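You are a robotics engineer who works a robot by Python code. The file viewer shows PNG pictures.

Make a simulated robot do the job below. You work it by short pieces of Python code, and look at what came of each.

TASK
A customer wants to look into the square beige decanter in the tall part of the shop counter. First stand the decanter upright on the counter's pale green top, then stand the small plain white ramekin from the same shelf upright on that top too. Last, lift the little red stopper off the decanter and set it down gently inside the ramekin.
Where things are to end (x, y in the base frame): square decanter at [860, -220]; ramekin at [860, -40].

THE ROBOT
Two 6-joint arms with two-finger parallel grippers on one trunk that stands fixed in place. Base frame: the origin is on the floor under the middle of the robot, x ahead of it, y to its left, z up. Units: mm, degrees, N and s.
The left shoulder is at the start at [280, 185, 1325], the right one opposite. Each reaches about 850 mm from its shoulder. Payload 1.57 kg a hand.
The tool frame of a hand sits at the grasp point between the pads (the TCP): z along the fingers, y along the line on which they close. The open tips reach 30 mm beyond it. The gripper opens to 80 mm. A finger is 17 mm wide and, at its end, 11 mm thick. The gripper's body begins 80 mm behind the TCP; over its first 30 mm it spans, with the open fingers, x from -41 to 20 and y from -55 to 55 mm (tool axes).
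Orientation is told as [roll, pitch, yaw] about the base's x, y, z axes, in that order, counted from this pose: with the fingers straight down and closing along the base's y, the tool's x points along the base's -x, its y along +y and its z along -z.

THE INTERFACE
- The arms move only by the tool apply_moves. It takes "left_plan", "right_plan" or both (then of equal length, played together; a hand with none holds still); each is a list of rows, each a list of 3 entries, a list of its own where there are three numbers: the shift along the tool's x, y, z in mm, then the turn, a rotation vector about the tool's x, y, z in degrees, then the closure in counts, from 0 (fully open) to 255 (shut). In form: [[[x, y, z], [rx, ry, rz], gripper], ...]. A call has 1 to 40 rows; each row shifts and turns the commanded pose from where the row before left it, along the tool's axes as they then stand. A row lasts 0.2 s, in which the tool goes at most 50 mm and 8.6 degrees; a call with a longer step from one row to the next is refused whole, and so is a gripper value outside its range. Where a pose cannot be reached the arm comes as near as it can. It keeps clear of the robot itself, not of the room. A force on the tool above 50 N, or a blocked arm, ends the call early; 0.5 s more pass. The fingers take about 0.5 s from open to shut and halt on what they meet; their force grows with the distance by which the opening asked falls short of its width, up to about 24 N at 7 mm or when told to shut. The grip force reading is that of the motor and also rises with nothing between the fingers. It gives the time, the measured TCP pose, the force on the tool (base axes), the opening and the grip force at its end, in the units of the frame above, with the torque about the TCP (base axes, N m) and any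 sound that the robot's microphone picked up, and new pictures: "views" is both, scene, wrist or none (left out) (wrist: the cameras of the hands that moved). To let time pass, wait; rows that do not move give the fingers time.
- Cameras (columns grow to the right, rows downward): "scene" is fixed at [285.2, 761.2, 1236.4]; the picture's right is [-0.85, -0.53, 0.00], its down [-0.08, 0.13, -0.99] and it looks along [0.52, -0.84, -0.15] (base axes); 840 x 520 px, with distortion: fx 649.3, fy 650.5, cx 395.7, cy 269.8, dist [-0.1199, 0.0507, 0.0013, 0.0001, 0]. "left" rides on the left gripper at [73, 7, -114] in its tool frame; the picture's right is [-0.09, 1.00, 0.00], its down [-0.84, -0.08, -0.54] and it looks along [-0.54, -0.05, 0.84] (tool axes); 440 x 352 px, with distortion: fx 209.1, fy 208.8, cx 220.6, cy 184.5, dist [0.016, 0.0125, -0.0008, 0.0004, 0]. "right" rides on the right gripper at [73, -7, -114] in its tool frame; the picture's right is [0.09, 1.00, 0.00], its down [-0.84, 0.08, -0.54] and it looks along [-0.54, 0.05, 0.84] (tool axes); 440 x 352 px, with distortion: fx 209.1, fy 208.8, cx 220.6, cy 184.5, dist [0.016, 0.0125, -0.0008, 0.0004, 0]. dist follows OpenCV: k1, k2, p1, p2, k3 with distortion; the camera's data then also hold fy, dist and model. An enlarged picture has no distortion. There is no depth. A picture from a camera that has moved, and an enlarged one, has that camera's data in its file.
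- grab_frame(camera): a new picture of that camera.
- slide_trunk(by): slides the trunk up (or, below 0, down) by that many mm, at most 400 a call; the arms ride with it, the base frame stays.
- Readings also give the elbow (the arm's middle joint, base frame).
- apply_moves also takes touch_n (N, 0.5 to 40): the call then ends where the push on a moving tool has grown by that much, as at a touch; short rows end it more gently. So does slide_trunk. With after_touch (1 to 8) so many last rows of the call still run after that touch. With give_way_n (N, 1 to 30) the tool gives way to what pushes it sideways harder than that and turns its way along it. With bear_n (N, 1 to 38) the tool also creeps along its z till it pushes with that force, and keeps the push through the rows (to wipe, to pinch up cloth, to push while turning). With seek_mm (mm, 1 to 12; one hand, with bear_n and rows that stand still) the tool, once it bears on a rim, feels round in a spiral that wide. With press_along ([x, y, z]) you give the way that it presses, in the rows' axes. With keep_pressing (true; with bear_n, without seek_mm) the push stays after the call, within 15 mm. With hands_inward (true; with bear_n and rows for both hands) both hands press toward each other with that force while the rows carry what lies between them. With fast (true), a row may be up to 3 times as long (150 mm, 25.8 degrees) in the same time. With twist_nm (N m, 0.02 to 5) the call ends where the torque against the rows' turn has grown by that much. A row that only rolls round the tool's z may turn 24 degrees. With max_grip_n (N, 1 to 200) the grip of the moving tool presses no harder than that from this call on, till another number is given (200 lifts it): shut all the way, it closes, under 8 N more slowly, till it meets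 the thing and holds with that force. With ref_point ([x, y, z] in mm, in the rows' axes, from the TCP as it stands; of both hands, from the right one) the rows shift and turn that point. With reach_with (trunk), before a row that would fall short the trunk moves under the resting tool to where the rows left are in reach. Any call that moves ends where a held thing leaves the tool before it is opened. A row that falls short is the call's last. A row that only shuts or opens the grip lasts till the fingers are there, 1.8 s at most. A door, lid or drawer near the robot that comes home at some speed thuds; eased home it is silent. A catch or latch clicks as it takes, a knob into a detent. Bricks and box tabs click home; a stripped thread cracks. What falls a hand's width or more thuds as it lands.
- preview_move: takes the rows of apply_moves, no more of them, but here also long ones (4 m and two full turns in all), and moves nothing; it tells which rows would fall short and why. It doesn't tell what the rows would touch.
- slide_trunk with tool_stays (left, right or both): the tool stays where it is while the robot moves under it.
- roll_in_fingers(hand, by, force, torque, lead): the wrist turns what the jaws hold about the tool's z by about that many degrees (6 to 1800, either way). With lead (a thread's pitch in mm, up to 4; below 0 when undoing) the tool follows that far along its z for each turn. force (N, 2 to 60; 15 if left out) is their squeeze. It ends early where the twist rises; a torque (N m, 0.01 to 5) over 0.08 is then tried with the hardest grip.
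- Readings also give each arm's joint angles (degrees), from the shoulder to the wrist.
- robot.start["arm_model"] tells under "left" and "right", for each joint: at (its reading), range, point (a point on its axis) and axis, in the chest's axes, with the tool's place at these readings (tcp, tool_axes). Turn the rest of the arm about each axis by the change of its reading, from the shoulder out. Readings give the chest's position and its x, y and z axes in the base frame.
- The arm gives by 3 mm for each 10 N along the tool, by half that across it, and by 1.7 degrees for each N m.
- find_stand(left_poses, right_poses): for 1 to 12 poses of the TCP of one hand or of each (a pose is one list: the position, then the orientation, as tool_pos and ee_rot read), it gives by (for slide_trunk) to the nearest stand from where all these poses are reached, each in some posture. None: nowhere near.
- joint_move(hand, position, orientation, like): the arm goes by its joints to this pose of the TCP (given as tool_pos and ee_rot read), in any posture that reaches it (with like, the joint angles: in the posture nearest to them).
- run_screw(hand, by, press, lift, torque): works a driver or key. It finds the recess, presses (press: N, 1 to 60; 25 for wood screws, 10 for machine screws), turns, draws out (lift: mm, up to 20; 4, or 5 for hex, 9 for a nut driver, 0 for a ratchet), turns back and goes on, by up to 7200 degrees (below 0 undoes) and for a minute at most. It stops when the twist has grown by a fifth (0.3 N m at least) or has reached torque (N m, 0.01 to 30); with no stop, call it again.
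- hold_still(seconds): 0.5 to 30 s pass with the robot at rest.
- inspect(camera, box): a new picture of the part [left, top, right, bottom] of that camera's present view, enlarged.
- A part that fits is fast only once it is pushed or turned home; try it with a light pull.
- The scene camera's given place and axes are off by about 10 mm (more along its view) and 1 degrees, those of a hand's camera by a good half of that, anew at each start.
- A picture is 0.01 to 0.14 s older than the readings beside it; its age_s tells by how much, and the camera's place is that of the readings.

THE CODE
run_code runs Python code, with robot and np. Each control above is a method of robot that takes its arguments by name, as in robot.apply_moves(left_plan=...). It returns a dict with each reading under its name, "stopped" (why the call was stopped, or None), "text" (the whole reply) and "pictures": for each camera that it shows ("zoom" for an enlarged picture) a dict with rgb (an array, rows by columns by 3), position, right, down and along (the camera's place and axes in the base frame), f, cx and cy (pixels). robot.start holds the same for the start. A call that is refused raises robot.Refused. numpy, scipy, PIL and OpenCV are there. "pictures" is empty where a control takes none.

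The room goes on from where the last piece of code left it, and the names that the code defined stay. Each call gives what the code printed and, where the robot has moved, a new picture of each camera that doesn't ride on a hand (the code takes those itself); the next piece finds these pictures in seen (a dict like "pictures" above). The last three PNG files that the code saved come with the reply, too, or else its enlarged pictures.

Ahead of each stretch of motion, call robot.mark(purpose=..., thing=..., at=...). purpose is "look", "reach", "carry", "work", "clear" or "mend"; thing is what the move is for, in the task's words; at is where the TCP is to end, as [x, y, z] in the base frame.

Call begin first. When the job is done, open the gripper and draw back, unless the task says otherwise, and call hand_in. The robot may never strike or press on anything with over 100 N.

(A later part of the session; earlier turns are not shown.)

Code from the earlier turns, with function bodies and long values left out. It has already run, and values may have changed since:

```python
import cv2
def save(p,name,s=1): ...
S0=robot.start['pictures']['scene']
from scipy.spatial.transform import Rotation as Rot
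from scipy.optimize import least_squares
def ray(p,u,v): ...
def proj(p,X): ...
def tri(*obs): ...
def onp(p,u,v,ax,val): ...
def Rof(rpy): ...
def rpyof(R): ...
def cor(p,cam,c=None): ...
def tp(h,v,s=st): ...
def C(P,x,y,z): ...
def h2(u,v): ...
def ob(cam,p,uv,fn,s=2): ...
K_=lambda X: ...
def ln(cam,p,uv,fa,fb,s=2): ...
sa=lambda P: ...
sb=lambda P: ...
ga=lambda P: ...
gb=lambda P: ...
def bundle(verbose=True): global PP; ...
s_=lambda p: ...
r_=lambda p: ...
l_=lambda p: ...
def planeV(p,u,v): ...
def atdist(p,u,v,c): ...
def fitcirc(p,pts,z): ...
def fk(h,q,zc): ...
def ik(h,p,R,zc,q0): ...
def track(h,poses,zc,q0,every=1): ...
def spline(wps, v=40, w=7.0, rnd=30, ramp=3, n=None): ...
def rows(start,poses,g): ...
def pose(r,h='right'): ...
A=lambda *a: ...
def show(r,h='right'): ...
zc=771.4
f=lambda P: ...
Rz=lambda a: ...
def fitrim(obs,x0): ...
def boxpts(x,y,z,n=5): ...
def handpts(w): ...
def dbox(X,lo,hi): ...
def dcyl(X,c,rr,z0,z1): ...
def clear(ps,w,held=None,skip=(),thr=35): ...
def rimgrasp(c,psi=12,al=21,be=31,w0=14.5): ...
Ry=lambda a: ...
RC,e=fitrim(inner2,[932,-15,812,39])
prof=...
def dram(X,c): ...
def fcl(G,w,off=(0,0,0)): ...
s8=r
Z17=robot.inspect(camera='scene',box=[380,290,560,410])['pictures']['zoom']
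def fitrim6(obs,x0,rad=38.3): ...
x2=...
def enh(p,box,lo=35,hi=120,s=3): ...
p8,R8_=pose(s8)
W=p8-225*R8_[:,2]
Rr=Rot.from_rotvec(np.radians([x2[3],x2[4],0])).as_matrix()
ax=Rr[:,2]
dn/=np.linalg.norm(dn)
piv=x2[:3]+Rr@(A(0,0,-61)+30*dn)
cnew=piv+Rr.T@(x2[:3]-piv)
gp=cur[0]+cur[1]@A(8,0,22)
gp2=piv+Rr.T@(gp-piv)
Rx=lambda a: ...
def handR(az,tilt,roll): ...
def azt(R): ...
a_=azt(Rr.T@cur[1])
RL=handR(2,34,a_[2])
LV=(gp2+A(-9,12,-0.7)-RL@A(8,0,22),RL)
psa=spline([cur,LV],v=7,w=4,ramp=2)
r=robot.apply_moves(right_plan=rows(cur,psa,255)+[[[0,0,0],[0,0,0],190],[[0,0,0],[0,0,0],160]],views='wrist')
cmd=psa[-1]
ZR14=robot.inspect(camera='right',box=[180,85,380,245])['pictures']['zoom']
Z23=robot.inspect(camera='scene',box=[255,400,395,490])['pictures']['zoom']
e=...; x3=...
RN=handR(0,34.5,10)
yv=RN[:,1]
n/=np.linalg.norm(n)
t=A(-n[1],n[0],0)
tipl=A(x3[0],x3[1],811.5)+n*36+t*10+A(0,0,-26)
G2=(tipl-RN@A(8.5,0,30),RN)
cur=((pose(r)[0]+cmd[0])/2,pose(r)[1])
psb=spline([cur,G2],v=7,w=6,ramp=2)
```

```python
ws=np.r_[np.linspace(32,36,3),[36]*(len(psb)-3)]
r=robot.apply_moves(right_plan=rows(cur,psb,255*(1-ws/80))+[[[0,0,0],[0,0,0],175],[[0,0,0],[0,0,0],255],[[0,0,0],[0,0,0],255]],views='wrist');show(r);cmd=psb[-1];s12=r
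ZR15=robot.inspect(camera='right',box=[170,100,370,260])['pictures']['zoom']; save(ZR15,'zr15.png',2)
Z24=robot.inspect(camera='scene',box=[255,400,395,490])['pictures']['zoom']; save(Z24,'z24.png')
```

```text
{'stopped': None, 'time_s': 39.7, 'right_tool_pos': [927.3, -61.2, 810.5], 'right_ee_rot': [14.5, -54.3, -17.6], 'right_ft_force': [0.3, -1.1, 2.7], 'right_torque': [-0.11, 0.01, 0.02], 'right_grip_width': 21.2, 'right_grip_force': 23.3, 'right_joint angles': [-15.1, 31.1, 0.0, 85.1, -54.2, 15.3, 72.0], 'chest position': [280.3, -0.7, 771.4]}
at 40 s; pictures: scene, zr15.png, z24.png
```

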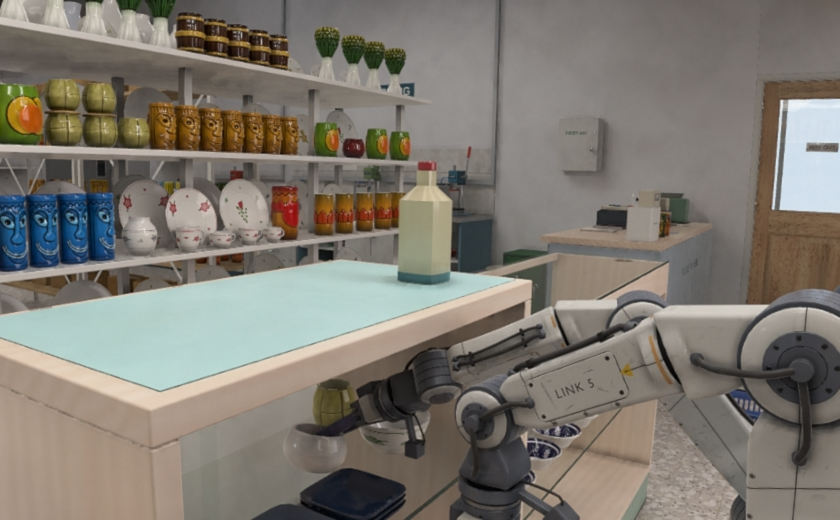

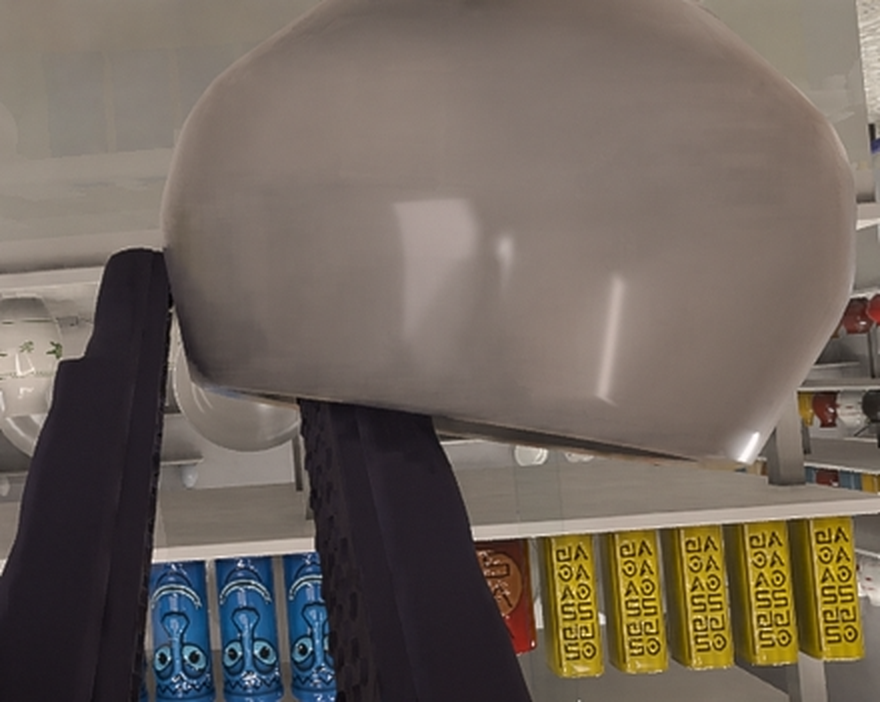

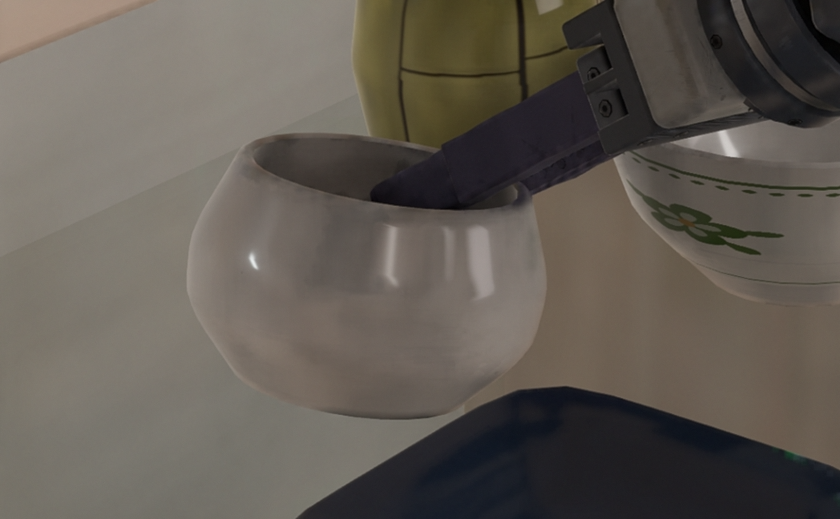

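```python
x4,e=fitrim6([(s_(Z24),[(252,155),(518,196),(320,138),(420,151),(300,187),(380,204),(460,209)]),(r_(ZR15),[h2(228,390),h2(705,459),h2(500,424),h2(500,443),h2(600,440),h2(600,453)])],x3[:3]);print('now',x4,e)
def padreport(x,s,w):
    Rr=Rot.from_rotvec(np.radians([x[3],x[4],0])).as_matrix();p,R=pose(s)
    print('lowest',(x[:3]+Rr@A(0,0,-61))[2]-31*np.sin(np.radians(np.hypot(x[3],x[4]))),'tool y in ramekin',np.round(Rr.T@R[:,1],2).tolist())
    for sg in (1,-1):
        print(sg,[ '(%.0f,%.0f,%.0f)'%(np.hypot(*X[:2]),np.degrees(np.arctan2(X[1],X[0])),X[2]) for X in [Rr.T@(p+R@A(a,sg*w/2,c)-x[:3]) for a,c in ((-8.5,30),(8.5,30),(8.5,20),(8.5,10),(8.5,0),(8.5,-10),(8.5,-15))]])
    print('rim centre in tool',R.T@(x[:3]-p),'axis',np.round(R.T@Rr[:,2],3).tolist())
padreport(x4,s12,21.2)
robot.mark(purpose='carry',thing='small plain white ramekin',at=[850,-78,1108])
ps=spline([cmd,(cmd[0]+A(-4,0,17),Ry(-2.5)@cmd[1])],v=8,ramp=2)
clear(ps,21)
r=robot.apply_moves(right_plan=rows(cmd,ps,255),views='wrist');show(r);cmd=ps[-1];s13=r
ZR16=robot.inspect(camera='right',box=[170,100,370,260])['pictures']['zoom']; save(ZR16,'zr16.png',2)
Z25=robot.inspect(camera='scene',box=[255,400,395,490])['pictures']['zoom']; save(Z25,'z25.png')
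```

```text
now [940.3 -29.9 816.3  12.3   0.4] 4.569425783078738
lowest 750.1152210104206 tool y in ramekin [0.1, 0.99, -0.07]
1 ['(30,-55,-9)', '(26,-72,-23)', '(24,-90,-18)', '(24,-110,-12)', '(27,-128,-7)', '(32,-141,-1)', '(35,-146,1)']
-1 ['(48,-71,-8)', '(46,-82,-22)', '(45,-93,-16)', '(45,-103,-11)', '(46,-114,-6)', '(49,-123,-0)', '(51,-128,3)']
rim centre in tool [-6.4 32.9  7.5] axis [-0.835, -0.066, -0.546]
{('finger', 'shelf'): (34.0, 0), ('finger', 'bowl'): (18.0, 0), ('body', 'bowl'): (19.5, 0), ('cam', 'plates'): (14.7, 0), ('wrist', 'top'): (16.9, 3)}
{'stopped': None, 'time_s': 41.1, 'right_tool_pos': [922.6, -60.0, 826.8], 'right_ee_rot': [15.4, -56.8, -18.2], 'right_ft_force': [0.1, 1.0, -1.8], 'right_torque': [-0.1, 0.07, 0.02], 'right_grip_width': 20.6, 'right_grip_force': 22.2, 'right_joint angles': [-15.5, 29.2, 0.0, 86.8, -63.0, 15.0, 80.5], 'chest position': [280.4, -0.7, 771.3]}
at 41 s; pictures: scene, zr16.png, z25.png
```

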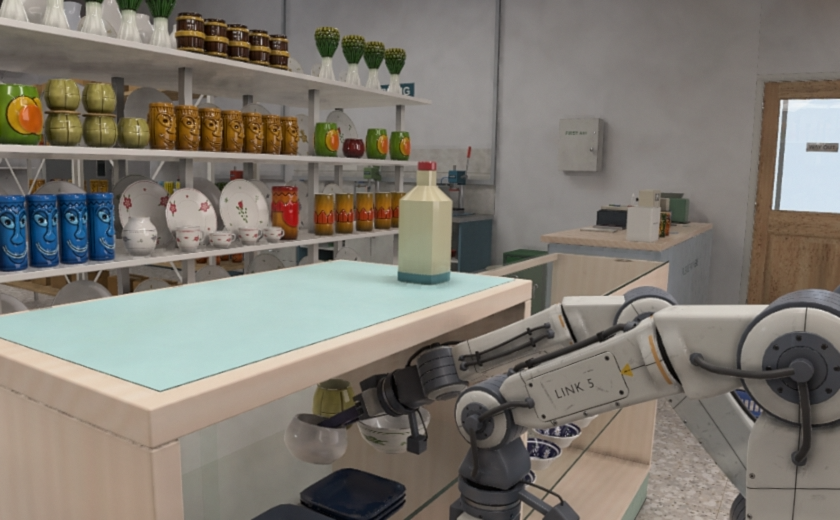

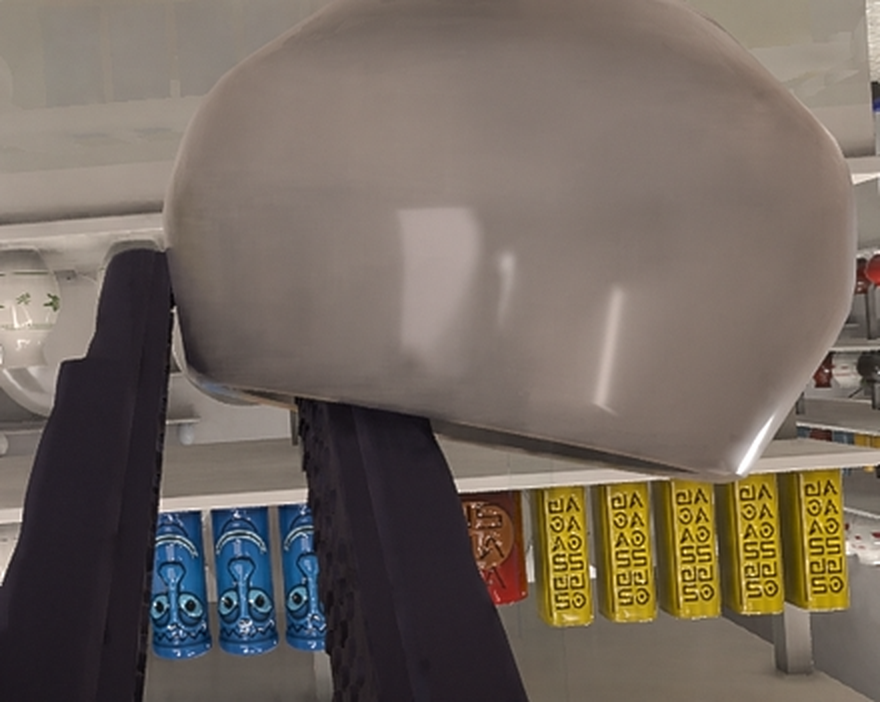

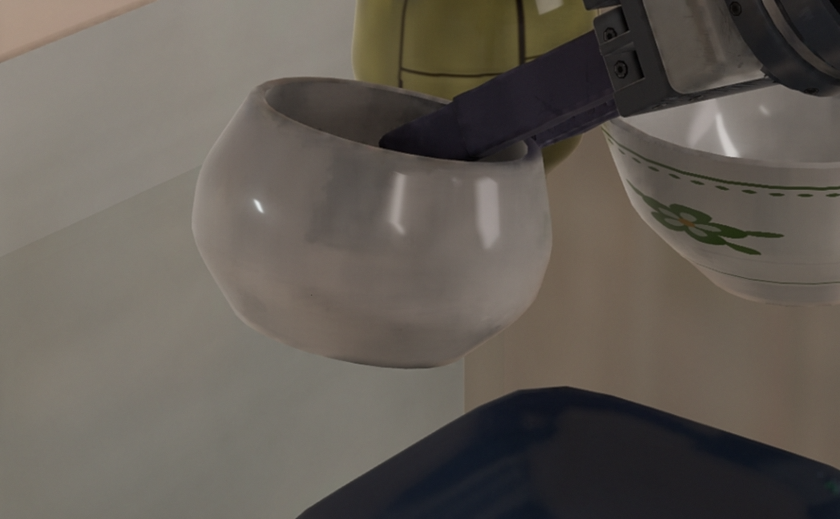

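```python
x5,e=fitrim6([(s_(Z25),[(264,95),(528,152),(330,82),(420,98),(310,131),(380,150),(470,161)]),(r_(ZR16),[h2(226,388),h2(700,470),h2(500,429),h2(500,448),h2(600,448),h2(600,461)])],x3[:3]+[0,-8,20]);print('now',x5,e)
padreport(x5,s13,20.6)
Rr=Rot.from_rotvec(np.radians([x5[3],x5[4],0])).as_matrix();p,R=pose(s13)
th=np.linspace(0,2*np.pi,36,endpoint=False)
RAM=np.vstack([np.stack([a*np.cos(th),a*np.sin(th),b-61.5+0*th],1) for a,b in prof[1:10]])
held=((RAM@Rr.T+x5[:3])-p)@R
cT=R.T@(x5[:3]-p);aT=R.T@Rr[:,2]
def levelR(aT,az):
    s=least_squares(lambda v:(handR(az,v[0],v[1])@aT)[:2],[33,0]);return handR(az,*s.x),s.x
print(levelR(aT,0)[1],azt(cmd[1]),cmd[0])
ps=spline([cmd,(A(898,-66,848),handR(-1,26,7)),(A(860,-68,868),handR(-2,25.5,3)),(A(780,-66,876),handR(-2,31,-3)),(A(640,-56,884),levelR(aT,-2)[0])],v=24,w=4,rnd=15)
track('right',ps,zc,r['right_joint angles'])
clear(ps,21,held)
print(robot.preview_move(right_plan=rows(cmd,ps,255))['text'])
print('far edge at the end',(held@ps[-1][1].T+ps[-1][0]).max(0),(held@ps[-1][1].T+ps[-1][0]).min(0))
```

```text
now [935.6 -29.  833.6  14.4  -4.5] 2.101958184595624
lowest 766.5918789790209 tool y in ramekin [0.09, 0.99, -0.11]
1 ['(30,-56,-9)', '(27,-75,-23)', '(24,-92,-17)', '(25,-112,-12)', '(28,-128,-6)', '(32,-141,-0)', '(35,-146,3)']
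-1 ['(48,-72,-7)', '(47,-84,-21)', '(45,-94,-15)', '(45,-104,-9)', '(46,-114,-4)', '(49,-124,2)', '(51,-128,5)']
rim centre in tool [-7.1 32.7  7.5] axis [-0.81, -0.112, -0.575]
[35.1 -7.8] [-0. 32. 10.] [922.8 -59.4 826.4]
0 [919.5 -60.3 829.3] q [-15.6  28.4   0.   88.  -67.3  14.6  84.5] err 0.0 margin 46.4 wrist [727.  -59.8 945.7]
1 [911.4 -62.5 836.3] q [-15.9  26.4   0.   91.2 -79.9  14.5  96.3] err 0.0 margin 44.4 wrist [715.1 -60.7 946.2]
2 [897.7 -65.4 847.2] q [-16.4  23.3   0.   95.9 -95.3  15.6 110.5] err 0.0 margin 41.3 wrist [696.5 -62.  948. ]
3 [878.8 -67.  858.1] q [-17.3  19.7   0.   99.9 -98.6  17.1 112.3] err 0.0 margin 37.7 wrist [676.2 -61.7 955.8]
4 [858.2 -67.7 866.9] q [-18.2  16.    0.  103.5 -96.7  18.2 109.1] err 0.0 margin 34.0 wrist [655.8 -61.1 965. ]
5 [836.1 -67.4 870.4] q [-19.2  12.5   0.  106.8 -91.5  18.8 102.9] err 0.0 margin 30.5 wrist [635.9 -60.7 973. ]
6 [813.6 -66.8 872.6] q [-20.3   9.    0.  109.9 -85.3  19.5  95.7] err 0.0 margin 27.0 wrist [616.3 -60.3 980.6]
7 [791.  -66.3 874.9] q [-21.6   5.6   0.  112.7 -79.   20.6  88.5] err 0.0 margin 23.6 wrist [596.7 -59.7 988.1]
8 [768.5 -65.2 876.6] q [-23.1   2.2   0.  115.7 -74.9  22.   84.1] err 0.0 margin 20.2 wrist [576.4 -58.5 993.5]
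9 [746.  -63.6 877.9] q [-24.9  -1.1   0.  118.8 -72.8  23.7  82.2] err 0.0 margin 16.9 wrist [555.2 -57.1 997.1]
10 [723.4 -62.  879.2] q [-27.   -4.5   0.  121.6 -70.5  25.6  80.2] err 0.0 margin 13.5 wrist [ 534.1  -55.5 1000.6]
11 [700.9 -60.3 880.5] q [-29.3  -7.8   0.  124.2 -68.1  27.9  78.3] err 0.0 margin 10.2 wrist [ 512.9  -54.  1004.1]
12 [678.3 -58.7 881.8] q [-32.  -11.1   0.  126.6 -65.7  30.6  76.5] err 0.0 margin 6.9 wrist [ 491.8  -52.4 1007.5]
13 [658.  -57.3 883. ] q [-34.8 -14.    0.  128.4 -63.7  33.3  75.1] err 0.0 margin 4.0 wrist [ 472.9  -50.9 1010.6]
14 [645.3 -56.4 883.7] q [-36.7 -15.8   0.  129.5 -62.4  35.3  74.4] err 0.0 margin 2.2 wrist [ 460.9  -50.  1012.6]
15 [640. -56. 884.] q [-37.5 -16.5   0.  129.9 -62.   36.1  74.2] err 0.0 margin 1.5 wrist [ 456.   -49.6 1013.4]
{('finger', 'bowl'): (20.0, 0), ('body', 'top'): (32.6, 7), ('body', 'bowl'): (33.6, 0), ('cam', 'plates'): (21.8, 0), ('wrist', 'top'): (16.0, 1), ('held', 'shelf'): (17.6, 0), ('held', 'plates'): (9.8, 3), ('held', 'bowl'): (23.2, 3)}
every row is in reach
far edge at the end [700.4  28.7 882.3] [597.1 -74.6 820.3]
at 41 s; pictures: scene
```

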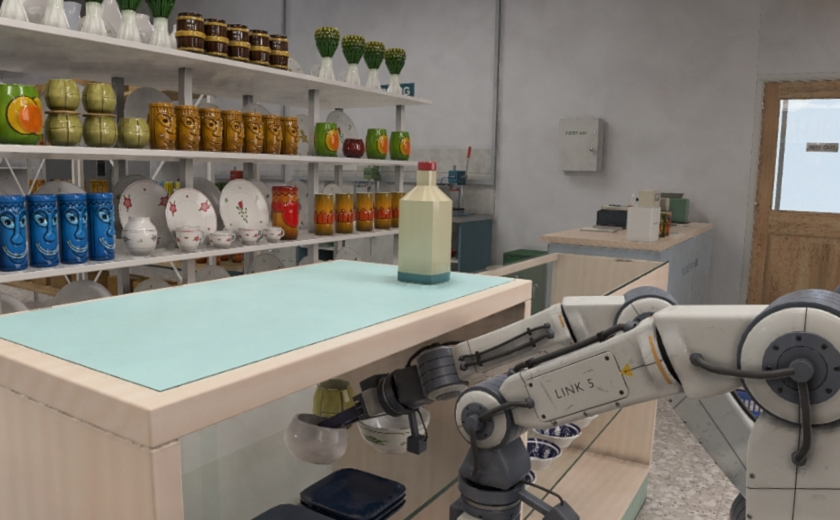

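```python
r=robot.apply_moves(right_plan=rows(cmd,ps,255));show(r);cmd=ps[-1];s14=r
if not r['stopped'] and r['right_grip_width']>19 and r['right_tool_pos'][0]<645:
    r=robot.slide_trunk(by=275);show(r);cmd=(cmd[0]+A(0,0,275),cmd[1]);zc=r['chest position'][2];s15=r
ZR17=robot.inspect(camera='right',box=[170,90,380,258])['pictures']['zoom']; save(ZR17,'zr17.png',2)
u,v=proj(s_(S0),pose(r)[0]+pose(r)[1]@cT)
Z26=robot.inspect(camera='scene',box=[int(u-70),int(v-30),int(u+70),int(v+60)])['pictures']['zoom']; save(Z26,'z26.png')
```

```text
{'stopped': None, 'time_s': 44.6, 'right_tool_pos': [639.7, -56.4, 884.4], 'right_ee_rot': [-10.6, -54.0, 10.8], 'right_ft_force': [-0.7, -0.2, -1.6], 'right_torque': [-0.07, -0.02, 0.0], 'right_grip_width': 20.1, 'right_grip_force': 21.4, 'right_joint angles': [-37.5, -16.5, 0.0, 129.7, -61.5, 36.4, 74.0], 'chest position': [280.4, -0.7, 771.3]}
{'stopped': None, 'time_s': 48.4, 'right_tool_pos': [640.0, -57.0, 1158.2], 'right_ee_rot': [-10.5, -54.0, 10.8], 'right_ft_force': [-0.1, 0.0, -2.8], 'right_torque': [-0.08, 0.01, 0.02], 'right_grip_width': 20.1, 'right_grip_force': 21.6, 'right_joint angles': [-37.4, -16.5, 0.0, 129.9, -61.7, 36.2, 74.2], 'chest position': [280.3, 0.6, 1047.1]}
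at 48 s; pictures: scene, zr17.png, z26.png
```

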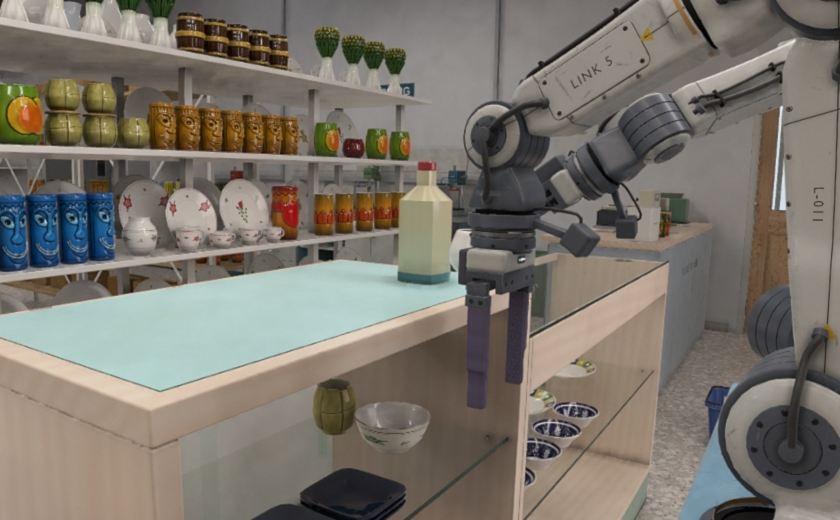

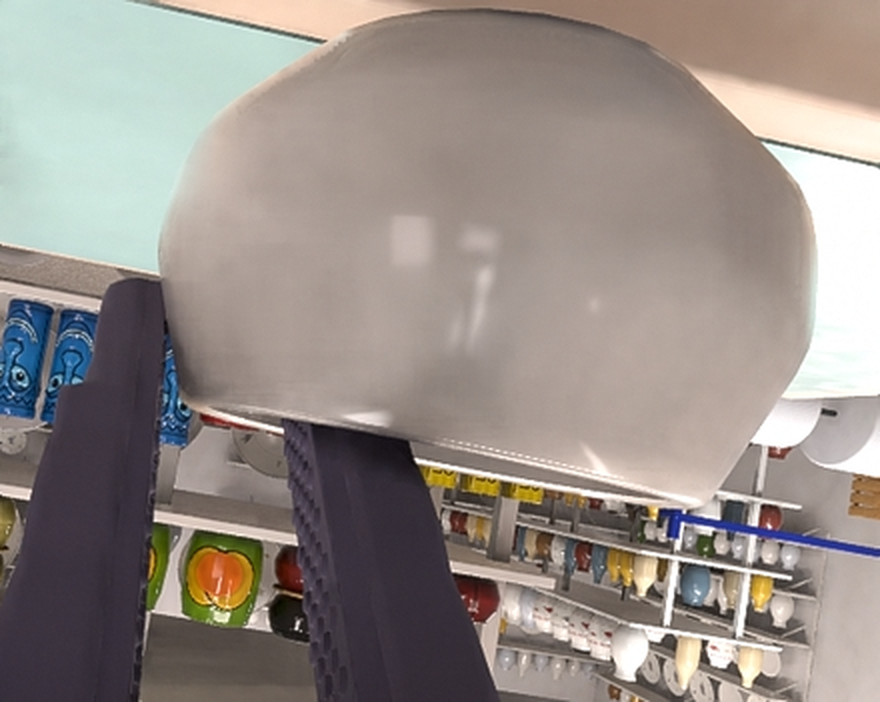

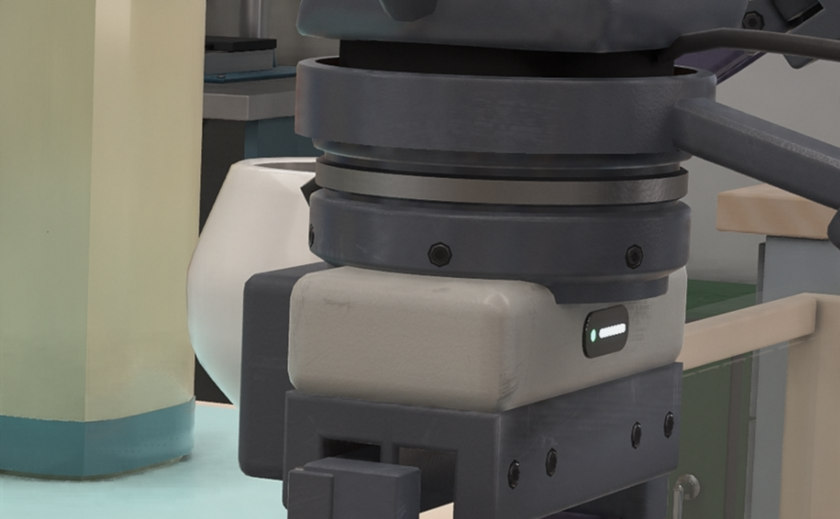

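```python
def silres(p,X,pts):
    hull=cv2.convexHull(proj(p,X).astype(np.float32),returnPoints=False)[:,0];uv=proj(p,X)[hull]
    e=np.roll(uv,-1,0)-uv;nn=np.stack([e[:,1],-e[:,0]],1)/np.linalg.norm(e,axis=1)[:,None]
    if (nn*(uv-uv.mean(0))).sum()<0: nn=-nn
    return [((np.array(a)-uv)*nn).sum(1).max() for a in pts]
def fitsil(obs,x0):
    def res(c):
        X=Rot.from_rotvec(np.radians([c[3],c[4],0])).apply(RAM)+c[:3]
        return np.concatenate([np.array(silres(p,X,pts))*np.linalg.norm(c[:3]-p['position'])/p['f'] for p,pts in obs])
    s=least_squares(lambda d:res(d-100+np.r_[x0,0,0]),np.ones(5)*100,diff_step=1e-4);return s.x-100+np.r_[x0,0,0],np.round(s.fun,1)
print('reference (level, on shelf)',fitsil([(r_(ZR14),[h2(*a) for a in [(127,260),(135,215),(170,135),(250,70),(330,25),(440,10),(540,20),(620,50),(700,120),(765,185),(786,260),(778,350),(730,430),(672,508),(620,512),(145,400),(165,419)]])],x3[:3]),x3)
p,R=pose(r)
x6,e=fitsil([(r_(ZR17),[h2(*a) for a in [(159,250),(172,192),(205,130),(270,78),(350,28),(470,8),(560,20),(650,46),(720,100),(790,172),(817,250),(808,340),(760,430),(712,501),(670,506),(180,393),(205,412)]])],p+R@cT);print(x6,e,'expected',p+R@cT)
```

```text
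reference (level, on shelf) (array([943. , -20.5, 810.7,   0.5,   0.3]), array([-0. , -0.6,  0.1, -0.1,  0.8,  0. ,  0.1,  0.2, -1. ,  0.5, -0.4,
        0.7,  0. , -0.4, -0. , -0.1,  0.5])) [940.5 -21.1 811.7  -0.2  -0. ]
[ 649.7  -22.5 1156.7    2.    -0.4] [ 0.2 -0.3 -0.1 -0.4  1.   0.1 -0.5  0.5 -0.2  0.  -0.8  0.2  0.2  0.2
  0.2 -0.3 -0. ] expected [ 648.9  -24.  1156.1]
at 48 s; pictures: none, as the robot has not moved
```

```python
x6c=x6-A(2.5,.6,-1,.5,.3)
Rr=Rot.from_rotvec(np.radians([x6c[3],x6c[4],0])).as_matrix()
cT=R.T@(x6c[:3]-p);aT=R.T@Rr[:,2];held=((RAM@Rr.T+x6c[:3])-p)@R
RP,v=levelR(aT,0);PL=A(860,-40,1045.3+61)-RP@cT;print(v,PL)
ps=spline([cmd,(PL+A(-25,2,28),RP),(PL+A(0,0,8),RP)],v=30,w=4,rnd=15)
track('right',ps,zc,r['right_joint angles'],3);clear(ps,20,held)
pv=robot.preview_move(right_plan=rows(cmd,ps,255))['text'];print(pv)
if pv.startswith('every'):
    robot.mark(purpose='carry',thing='small plain white ramekin',at=[float(a) for a in PL])
    r=robot.apply_moves(right_plan=rows(cmd,ps,255));show(r);cmd=ps[-1];s16=r
ZR18=robot.inspect(camera='right',box=[170,85,385,257])['pictures']['zoom']; save(ZR18,'zr18.png',2)
u,v=proj(s_(S0),A(860,-40,1080))
RB=[int(u-70),int(v-45),int(u+70),int(v+45)]
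Z27=robot.inspect(camera='scene',box=RB)['pictures']['zoom']; save(Z27,'z27.png')
```

```text
[35.9 -9.4] [ 854.7  -74.2 1107.8]
0 [ 646.2  -56.5 1158.2] q [-36.4 -15.6   0.  129.5 -62.3  35.   73.9] err 0.0 margin 2.4 wrist [ 462.2  -50.3 1287.7]
3 [ 711.2  -62.1 1150.3] q [-27.1  -5.9   0.  122.2 -62.4  25.9  68.8] err 0.0 margin 12.1 wrist [ 527.8  -58.1 1280.6]
6 [ 790.3  -68.8 1140.6] q [-19.7   6.3   0.  110.1 -56.7  19.5  58.1] err 0.0 margin 24.3 wrist [ 607.6  -67.5 1271.9]
9 [ 849.9  -73.8 1119.6] q [-16.   16.5   0.  100.5 -52.8  16.3  51.8] err 0.0 margin 34.5 wrist [ 667.6  -73.8 1251.5]
10 [ 854.7  -74.2 1115.8] q [-15.8  17.5   0.   99.8 -53.5  15.9  52.4] err 0.0 margin 35.5 wrist [ 672.4  -74.2 1247.6]
{('held', 'top'): (6.8, 10)}
every row is in reach
{'stopped': None, 'time_s': 51.0, 'right_tool_pos': [855.5, -77.2, 1116.2], 'right_ee_rot': [-12.8, -53.3, 15.8], 'right_ft_force': [-0.2, 0.8, -2.2], 'right_torque': [-0.09, -0.01, -0.01], 'right_grip_width': 20.0, 'right_grip_force': 21.4, 'right_joint angles': [-15.5, 17.4, 0.0, 99.9, -53.6, 15.7, 52.4], 'chest position': [280.4, 0.6, 1046.9]}
at 51 s; pictures: scene, zr18.png, z27.png
```

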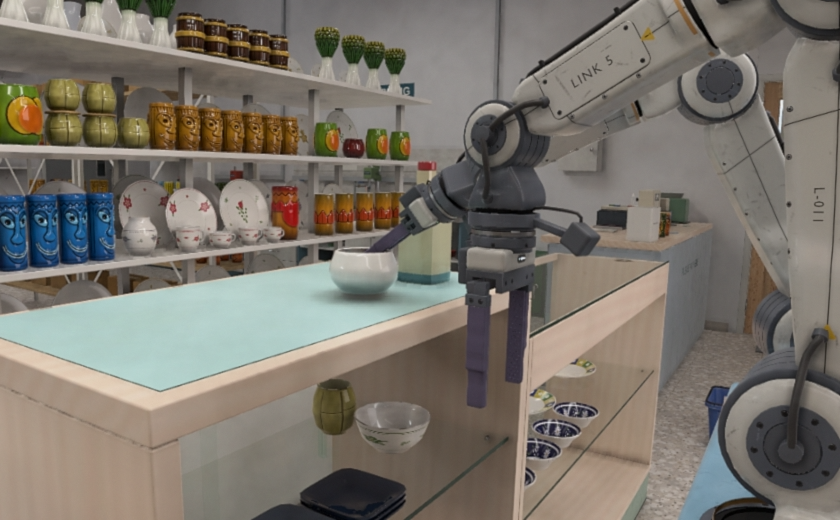

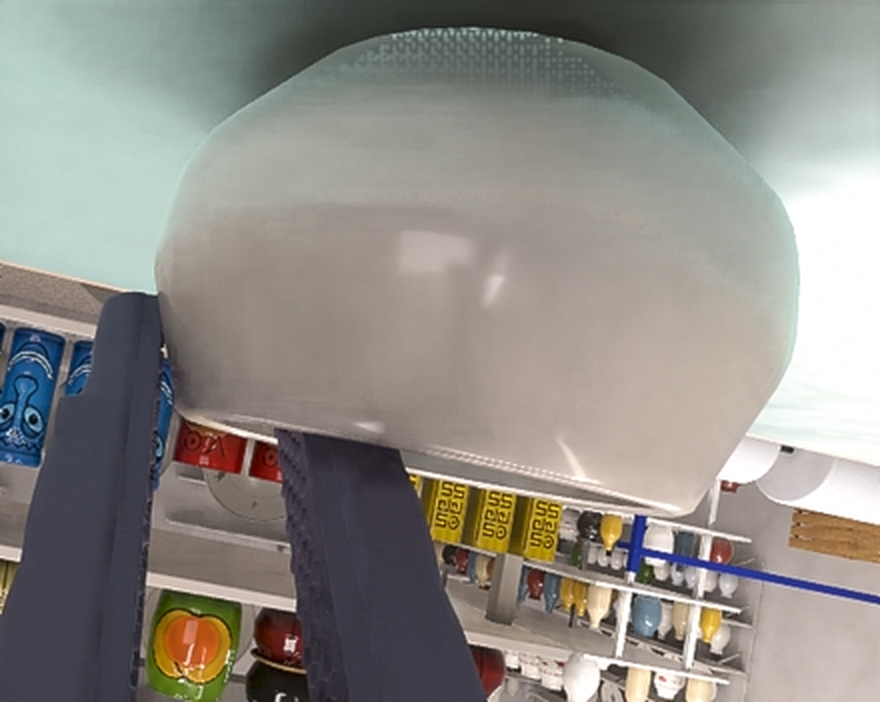

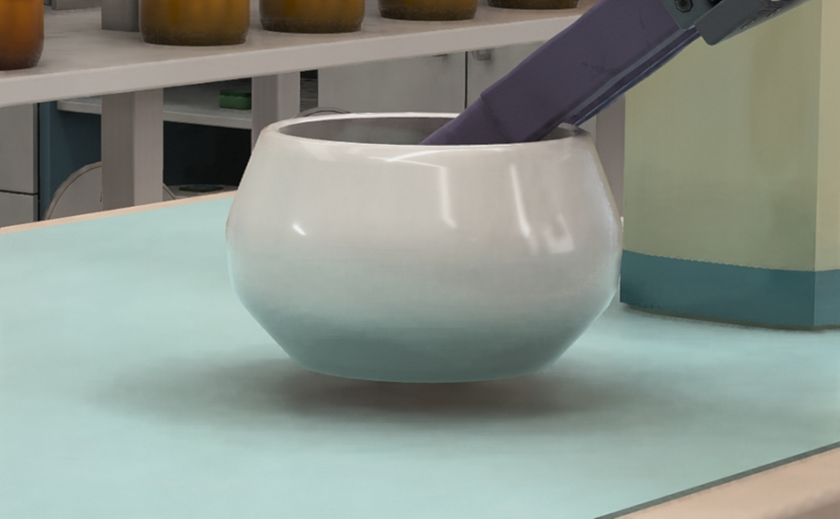

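```python
x7,e=fitrim6([(s_(Z27),[(275,131),(580,133),(400,117),(400,145),(320,120),(320,141),(500,144)]),(r_(ZR18),[h2(213,419),h2(652,507),h2(500,470),h2(500,489)])],A(860,-42,1115));print(x7,e)
dz=np.cumsum([2.5,2.5,1.5,1,1,1,1,1,1,1,1]);dy=np.minimum(dz/5,1)*2.5
ps=[(cmd[0]+A(0,y,-d),cmd[1]) for d,y in zip(dz,dy)]
r=robot.apply_moves(right_plan=rows(cmd,ps,255),touch_n=2.5);show(r);s17=r
Z28=robot.inspect(camera='scene',box=RB)['pictures']['zoom']; save(Z28,'z28.png')
# finger profile from the first picture of the left hand (face y=const plane x=+8.5)
def intool(p,u,v,s,h,ax,val):
    o,d=ray(p,u,v);t,R=pose(s,h);o=R.T@(o-t);d=R.T@d;return o+d*(val-o[ax])/d[ax]
for uv in [(157,294),(108,300),(100,330),(84,395),(58,400),(45,460),(25,530),(8,620),(155,400),(148,500),(135,640)]: print(uv,intool(r_(ZR18),*h2(*uv),s16,'right',0,8.5))
```

```text
[ 861.2  -42.9 1114.3    0.9    0.5] 4.6786371512937714
{'stopped': "stopped in row 8 (right hand): the force on the tool changed by as much as was asked; the commanded pose now lies on the row's line, as far along as the tool got", 'time_s': 53.1, 'right_tool_pos': [854.3, -73.1, 1107.9], 'right_ee_rot': [-12.8, -53.3, 15.8], 'right_ft_force': [0.1, 0.2, 0.5], 'right_torque': [-0.07, 0.03, -0.03], 'right_grip_width': 19.9, 'right_grip_force': 20.8, 'right_joint angles': [-16.1, 17.9, 0.0, 100.8, -58.9, 15.3, 58.2], 'chest position': [280.3, 0.6, 1047.0]}
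(157, 294) [  8.5 -12.4  33.2]
(108, 300) [  8.5 -21.   29.1]
(100, 330) [  8.5 -21.2  17.5]
(84, 395) [  8.5 -21.5  -3.3]
(58, 400) [  8.5 -25.   -5.1]
(45, 460) [  8.5 -24.6 -19.9]
(25, 530) [  8.5 -24.8 -33.8]
(8, 620) [  8.5 -24.1 -47.9]
(155, 400) [  8.5 -10.9  -3.3]
(148, 500) [  8.5 -10.7 -26.8]
(135, 640) [  8.5 -10.8 -49.7]
at 53 s; pictures: scene, z28.png
```

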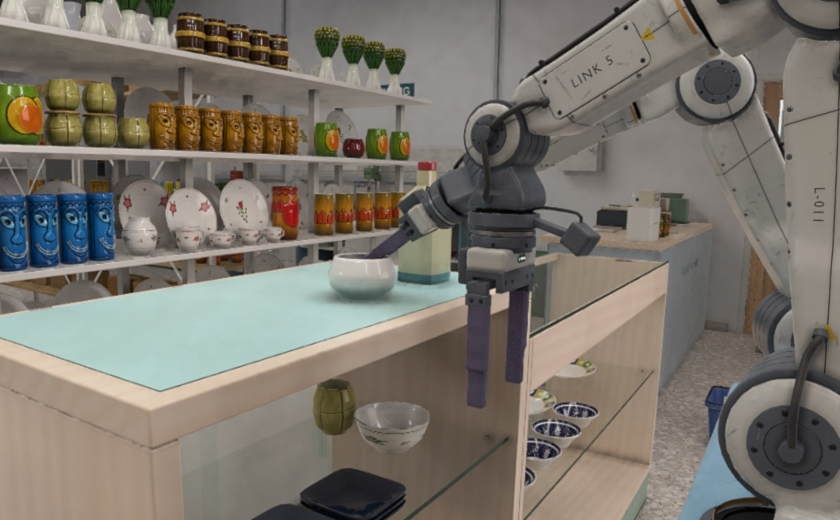

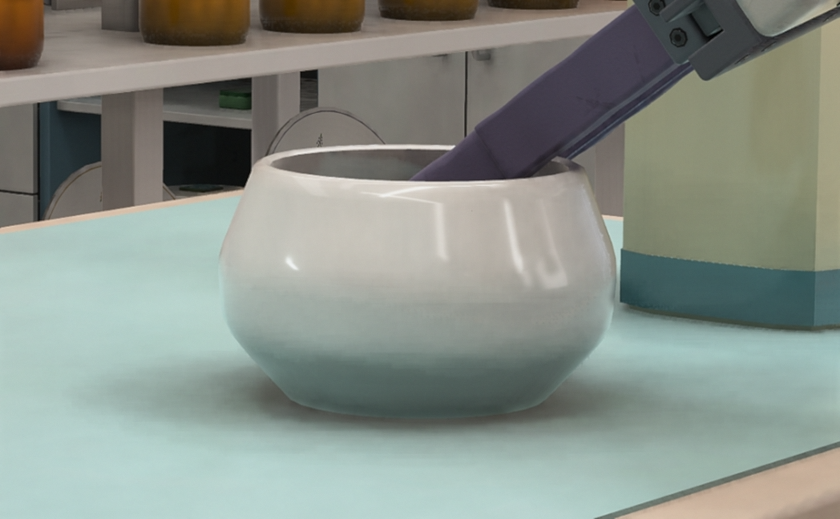

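```python
cur=(A(854.7,-73,1107.9),pose(r)[1])
RS=Rof([0,-4,0]);SG=A(860.2,-219.6,1251-7.5)-30*RS[:,2];print(SG)
up=255
ps=spline([(cur[0]+A(0,0,up),cur[1]),(SG+A(-2,8,48),Rof([0,-8,0])),(SG+A(0,0,26),RS)],v=30,w=7.5,rnd=15)
q=track('right',ps,zc+up,r['right_joint angles'])[-1];clear(ps,50)
track('right',[(SG,RS),(SG+A(0,0,35),RS),(A(860,-150,1290),RS),(A(860,-40,1200),Rof([0,-1,0])),(A(860,-40,1170),Rof([0,0,0])),(A(860,-40,1100),Rof([0,0,0]))],zc+up,q);
```

```text
[ 858.1 -219.6 1273.4]
0 [ 854.7  -77.9 1361.4] q [-15.2  18.2   0.   99.9 -50.5  15.9  49.7] err 0.0 margin 36.2 wrist [ 675.7  -77.3 1497.6]
1 [ 854.9  -89.8 1357.9] q [-13.4  18.8   0.   97.1 -33.5  19.2  32.7] err 0.0 margin 36.8 wrist [ 685.7  -88.1 1506.2]
2 [ 855.1 -108.8 1352.2] q [-10.6  20.5   0.   92.2 -17.7  26.7  16.8] err 0.0 margin 38.5 wrist [ 703.3 -105.8 1518.3]
3 [ 855.3 -129.9 1345.9] q [-7.5 23.2  0.  85.8 -8.9 36.4  7.8] err 0.0 margin 41.2 wrist [ 725.1 -126.1 1529.4]
4 [ 855.5 -150.9 1339.6] q [-4.6 26.8  0.  78.3 -4.3 46.8  2.9] err 0.0 margin 44.8 wrist [ 748.8 -147.1 1537.6]
5 [ 855.7 -172.  1333.3] q [-1.9 31.5  0.  69.6 -1.7 57.7  0. ] err 0.0 margin 49.5 wrist [ 774.1 -168.8 1543. ]
6 [ 855.9 -193.  1327. ] q [ 0.7 37.3  0.  59.1 -0.3 69.4 -1.8] err 0.0 margin 45.6 wrist [ 800.7 -191.2 1545.1]
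7 [ 856.4 -210.3 1318.3] q [ 2.6 43.7  0.  48.3  0.3 79.9 -2.8] err 0.0 margin 35.1 wrist [ 824.4 -210.  1541. ]
8 [ 857.5 -217.3 1305.7] q [ 3.3 47.6  0.  43.1  0.3 84.2 -3.3] err 0.0 margin 30.8 wrist [ 837.3 -217.2 1529.8]
9 [ 858.1 -219.6 1299.4] q [ 3.5 49.2  0.  41.1  0.2 85.7 -3.5] err 0.0 margin 29.3 wrist [ 842.4 -219.5 1523.9]
{('finger', 'dec'): (19.9, 9)}
0 [ 858.1 -219.6 1273.4] q [ 3.5 48.6  0.  47.3  0.2 80.1 -3.6] err 0.0 margin 34.9 wrist [ 842.4 -219.5 1497.9]
1 [ 858.1 -219.6 1308.4] q [ 3.5 49.7  0.  38.5  0.2 87.9 -3.5] err 0.0 margin 27.1 wrist [ 842.4 -219.5 1532.9]
2 [ 860. -150. 1290.] q [-3.6 49.5  0.  42.3 -0.3 84.1  3.6] err 0.0 margin 30.9 wrist [ 844.2 -149.9 1514.4]
3 [ 860.  -40. 1200.] q [-14.1  59.4   0.   40.3  -0.3  79.3  14.2] err 0.0 margin 35.7 wrist [ 856.   -39.9 1425. ]
4 [ 860.  -40. 1170.] q [-14.   61.7   0.   41.5  -0.   76.8  14. ] err 0.0 margin 38.2 wrist [ 859.9  -39.9 1395. ]
5 [ 860.  -40. 1100.] q [-14.   66.1   0.   46.2  -0.   67.7  14. ] err 0.0 margin 44.2 wrist [ 859.9  -39.9 1325. ]
at 53 s; pictures: none, as the robot has not moved
```

```python
RS=Rof([0,-3,0]);SG=A(860.2,-219.6,1251-7.5)-30*RS[:,2]
robot.mark(purpose='clear',thing='small plain white ramekin',at=[855,-73,1108+up])
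r=robot.apply_moves(right_plan=[[[0,0,0],[0,0,0],152]]);show(r)
if r['right_grip_width']>30:
    r=robot.slide_trunk(by=up);show(r);zc=r['chest position'][2]
    cur=pose(r)
    ps=spline([cur,(SG+A(-2,8,48),Rof([0,-8,0])),(SG+A(0,0,26),RS)],v=30,w=7.5,rnd=15)
    plan=rows(cur,ps,np.linspace(152,96,len(ps)))
    pv=robot.preview_move(right_plan=plan)['text'];print(pv)
    if pv.startswith('every') and not r['stopped']:
        robot.mark(purpose='reach',thing='little red stopper',at=[float(a) for a in SG])
        r=robot.apply_moves(right_plan=plan,views='wrist');show(r);cmd=ps[-1];s18=r
        R18=r['pictures']['right'];save(R18,'r18.png',2)
ZR19=robot.inspect(camera='right',box=[160,115,290,219])['pictures']['zoom']; save(ZR19,'zr19.png',2)
SB=[357,110,497,200]
Z29=robot.inspect(camera='scene',box=SB)['pictures']['zoom']; save(Z29,'z29.png')
```

```text
{'stopped': None, 'time_s': 53.6, 'right_tool_pos': [854.4, -73.1, 1107.7], 'right_ee_rot': [-12.8, -53.3, 15.8], 'right_ft_force': [0.7, -0.1, -0.6], 'right_torque': [-0.01, 0.05, 0.02], 'right_grip_width': 32.2, 'right_grip_force': 0.1, 'right_joint angles': [-16.1, 17.9, 0.0, 100.8, -59.0, 15.3, 58.3], 'chest position': [280.3, 0.6, 1047.0]}
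{'stopped': None, 'time_s': 57.2, 'right_tool_pos': [855.3, -72.2, 1362.2], 'right_ee_rot': [-12.8, -53.2, 15.8], 'right_ft_force': [0.6, 0.4, -0.1], 'right_torque': [0.03, 0.01, 0.02], 'right_grip_width': 32.2, 'right_grip_force': 0.1, 'right_joint angles': [-16.2, 18.0, 0.0, 100.8, -59.1, 15.3, 58.4], 'chest position': [280.0, 0.0, 1301.6]}
every row is in reach
{'stopped': None, 'time_s': 59.7, 'right_tool_pos': [855.9, -219.5, 1300.6], 'right_ee_rot': [0.2, -2.7, 0.1], 'right_ft_force': [-0.6, -0.8, 0.5], 'right_torque': [-0.02, 0.03, 0.01], 'right_grip_width': 50.1, 'right_grip_force': 0.0, 'right_joint angles': [3.6, 50.8, 0.0, 37.5, 0.3, 88.9, -3.8], 'chest position': [280.1, 0.0, 1301.4]}
at 60 s; pictures: scene, r18.png, zr19.png, z29.png
```

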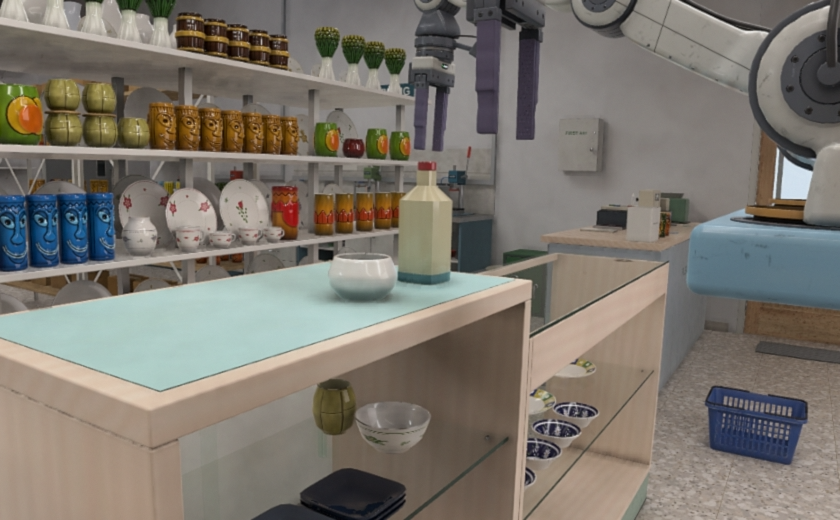

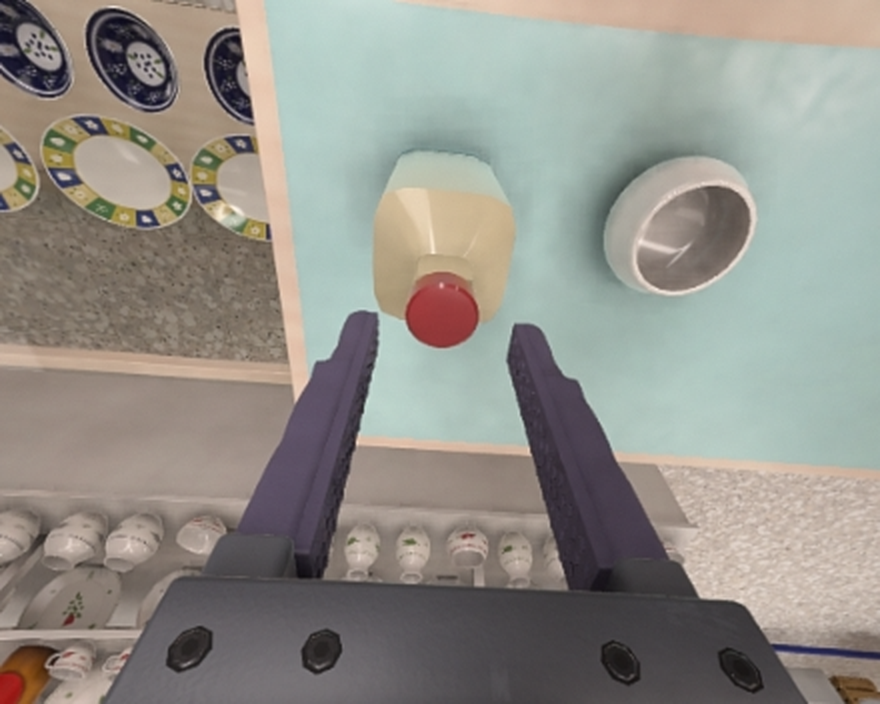

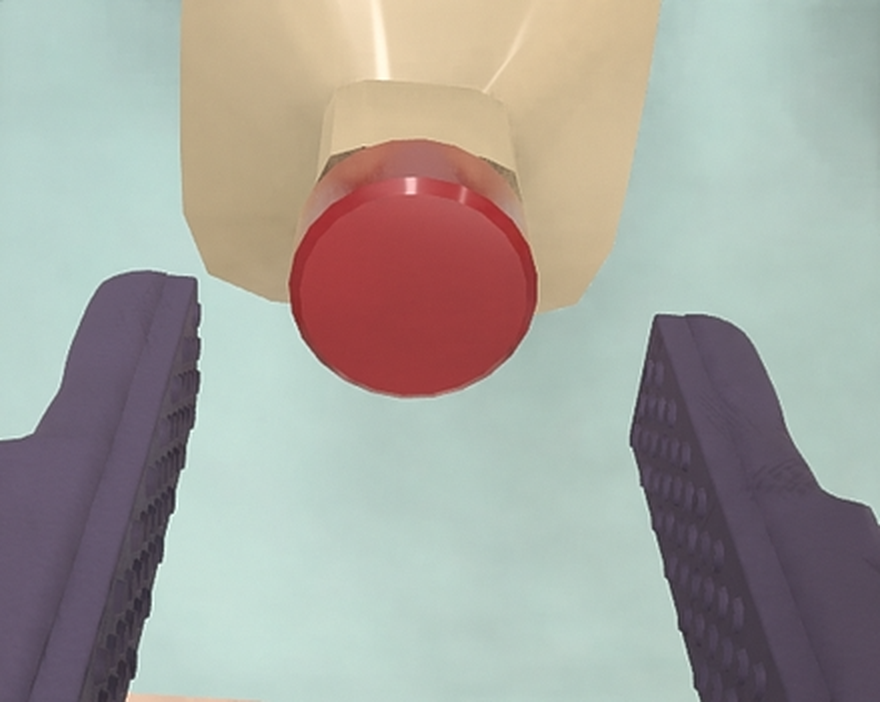

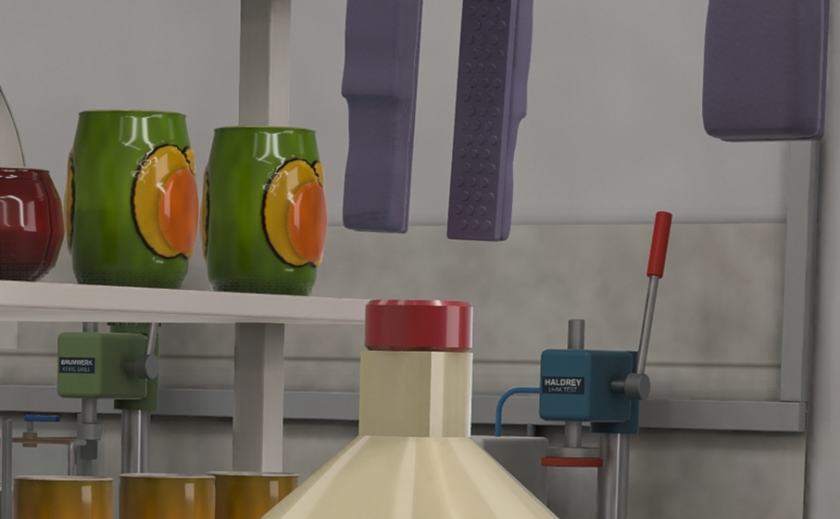

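```python
tipc=tp('right',[0,0,30],s18);print('tip centre',tipc)
print('pred',proj(s_(Z29),tp('right',[-8.5,-25.5,30],s18)),'seen (447,238)',proj(s_(Z29),tp('right',[8.5,25.5,30],s18)),'seen (408,232)')
tv=tri((s_(Z29),427.5,236),(r_(ZR19),*h2((197+631)/2,(277+440)/2)));print('tips seen',tv)
sv=tri((s_(Z29),419.5,304),(r_(ZR19),*h2(413.5,286)));print('stopper top-1mm',sv, 'top',atdist(s_(Z29),419.5,300,sv[0]),'bottom',atdist(s_(Z29),418,350,sv[0]),'w',np.linalg.norm(atdist(s_(Z29),365,325,sv[0])-atdist(s_(Z29),473,325,sv[0])))
ZR20=robot.inspect(camera='right',box=[290,70,395,154])['pictures']['zoom']; save(ZR20,'zr20.png',2)
Z30=robot.inspect(camera='scene',box=RB)['pictures']['zoom']; save(Z30,'z30.png')
```

```text
tip centre [ 857.3 -219.4 1270.6]
pred [444.4 235. ] seen (447,238) [407.5 229.7] seen (408,232)
tips seen (array([ 857.9, -220.8, 1269.7]), [0.1, 0.1])
stopper top-1mm (array([ 859.5, -220.4, 1249.7]), [0.1, 0.1]) top [ 859.7 -220.4 1250.9] bottom [ 859.7 -220.3 1236.2] w 32.12834668783983
at 60 s; pictures: zr20.png, z30.png
```

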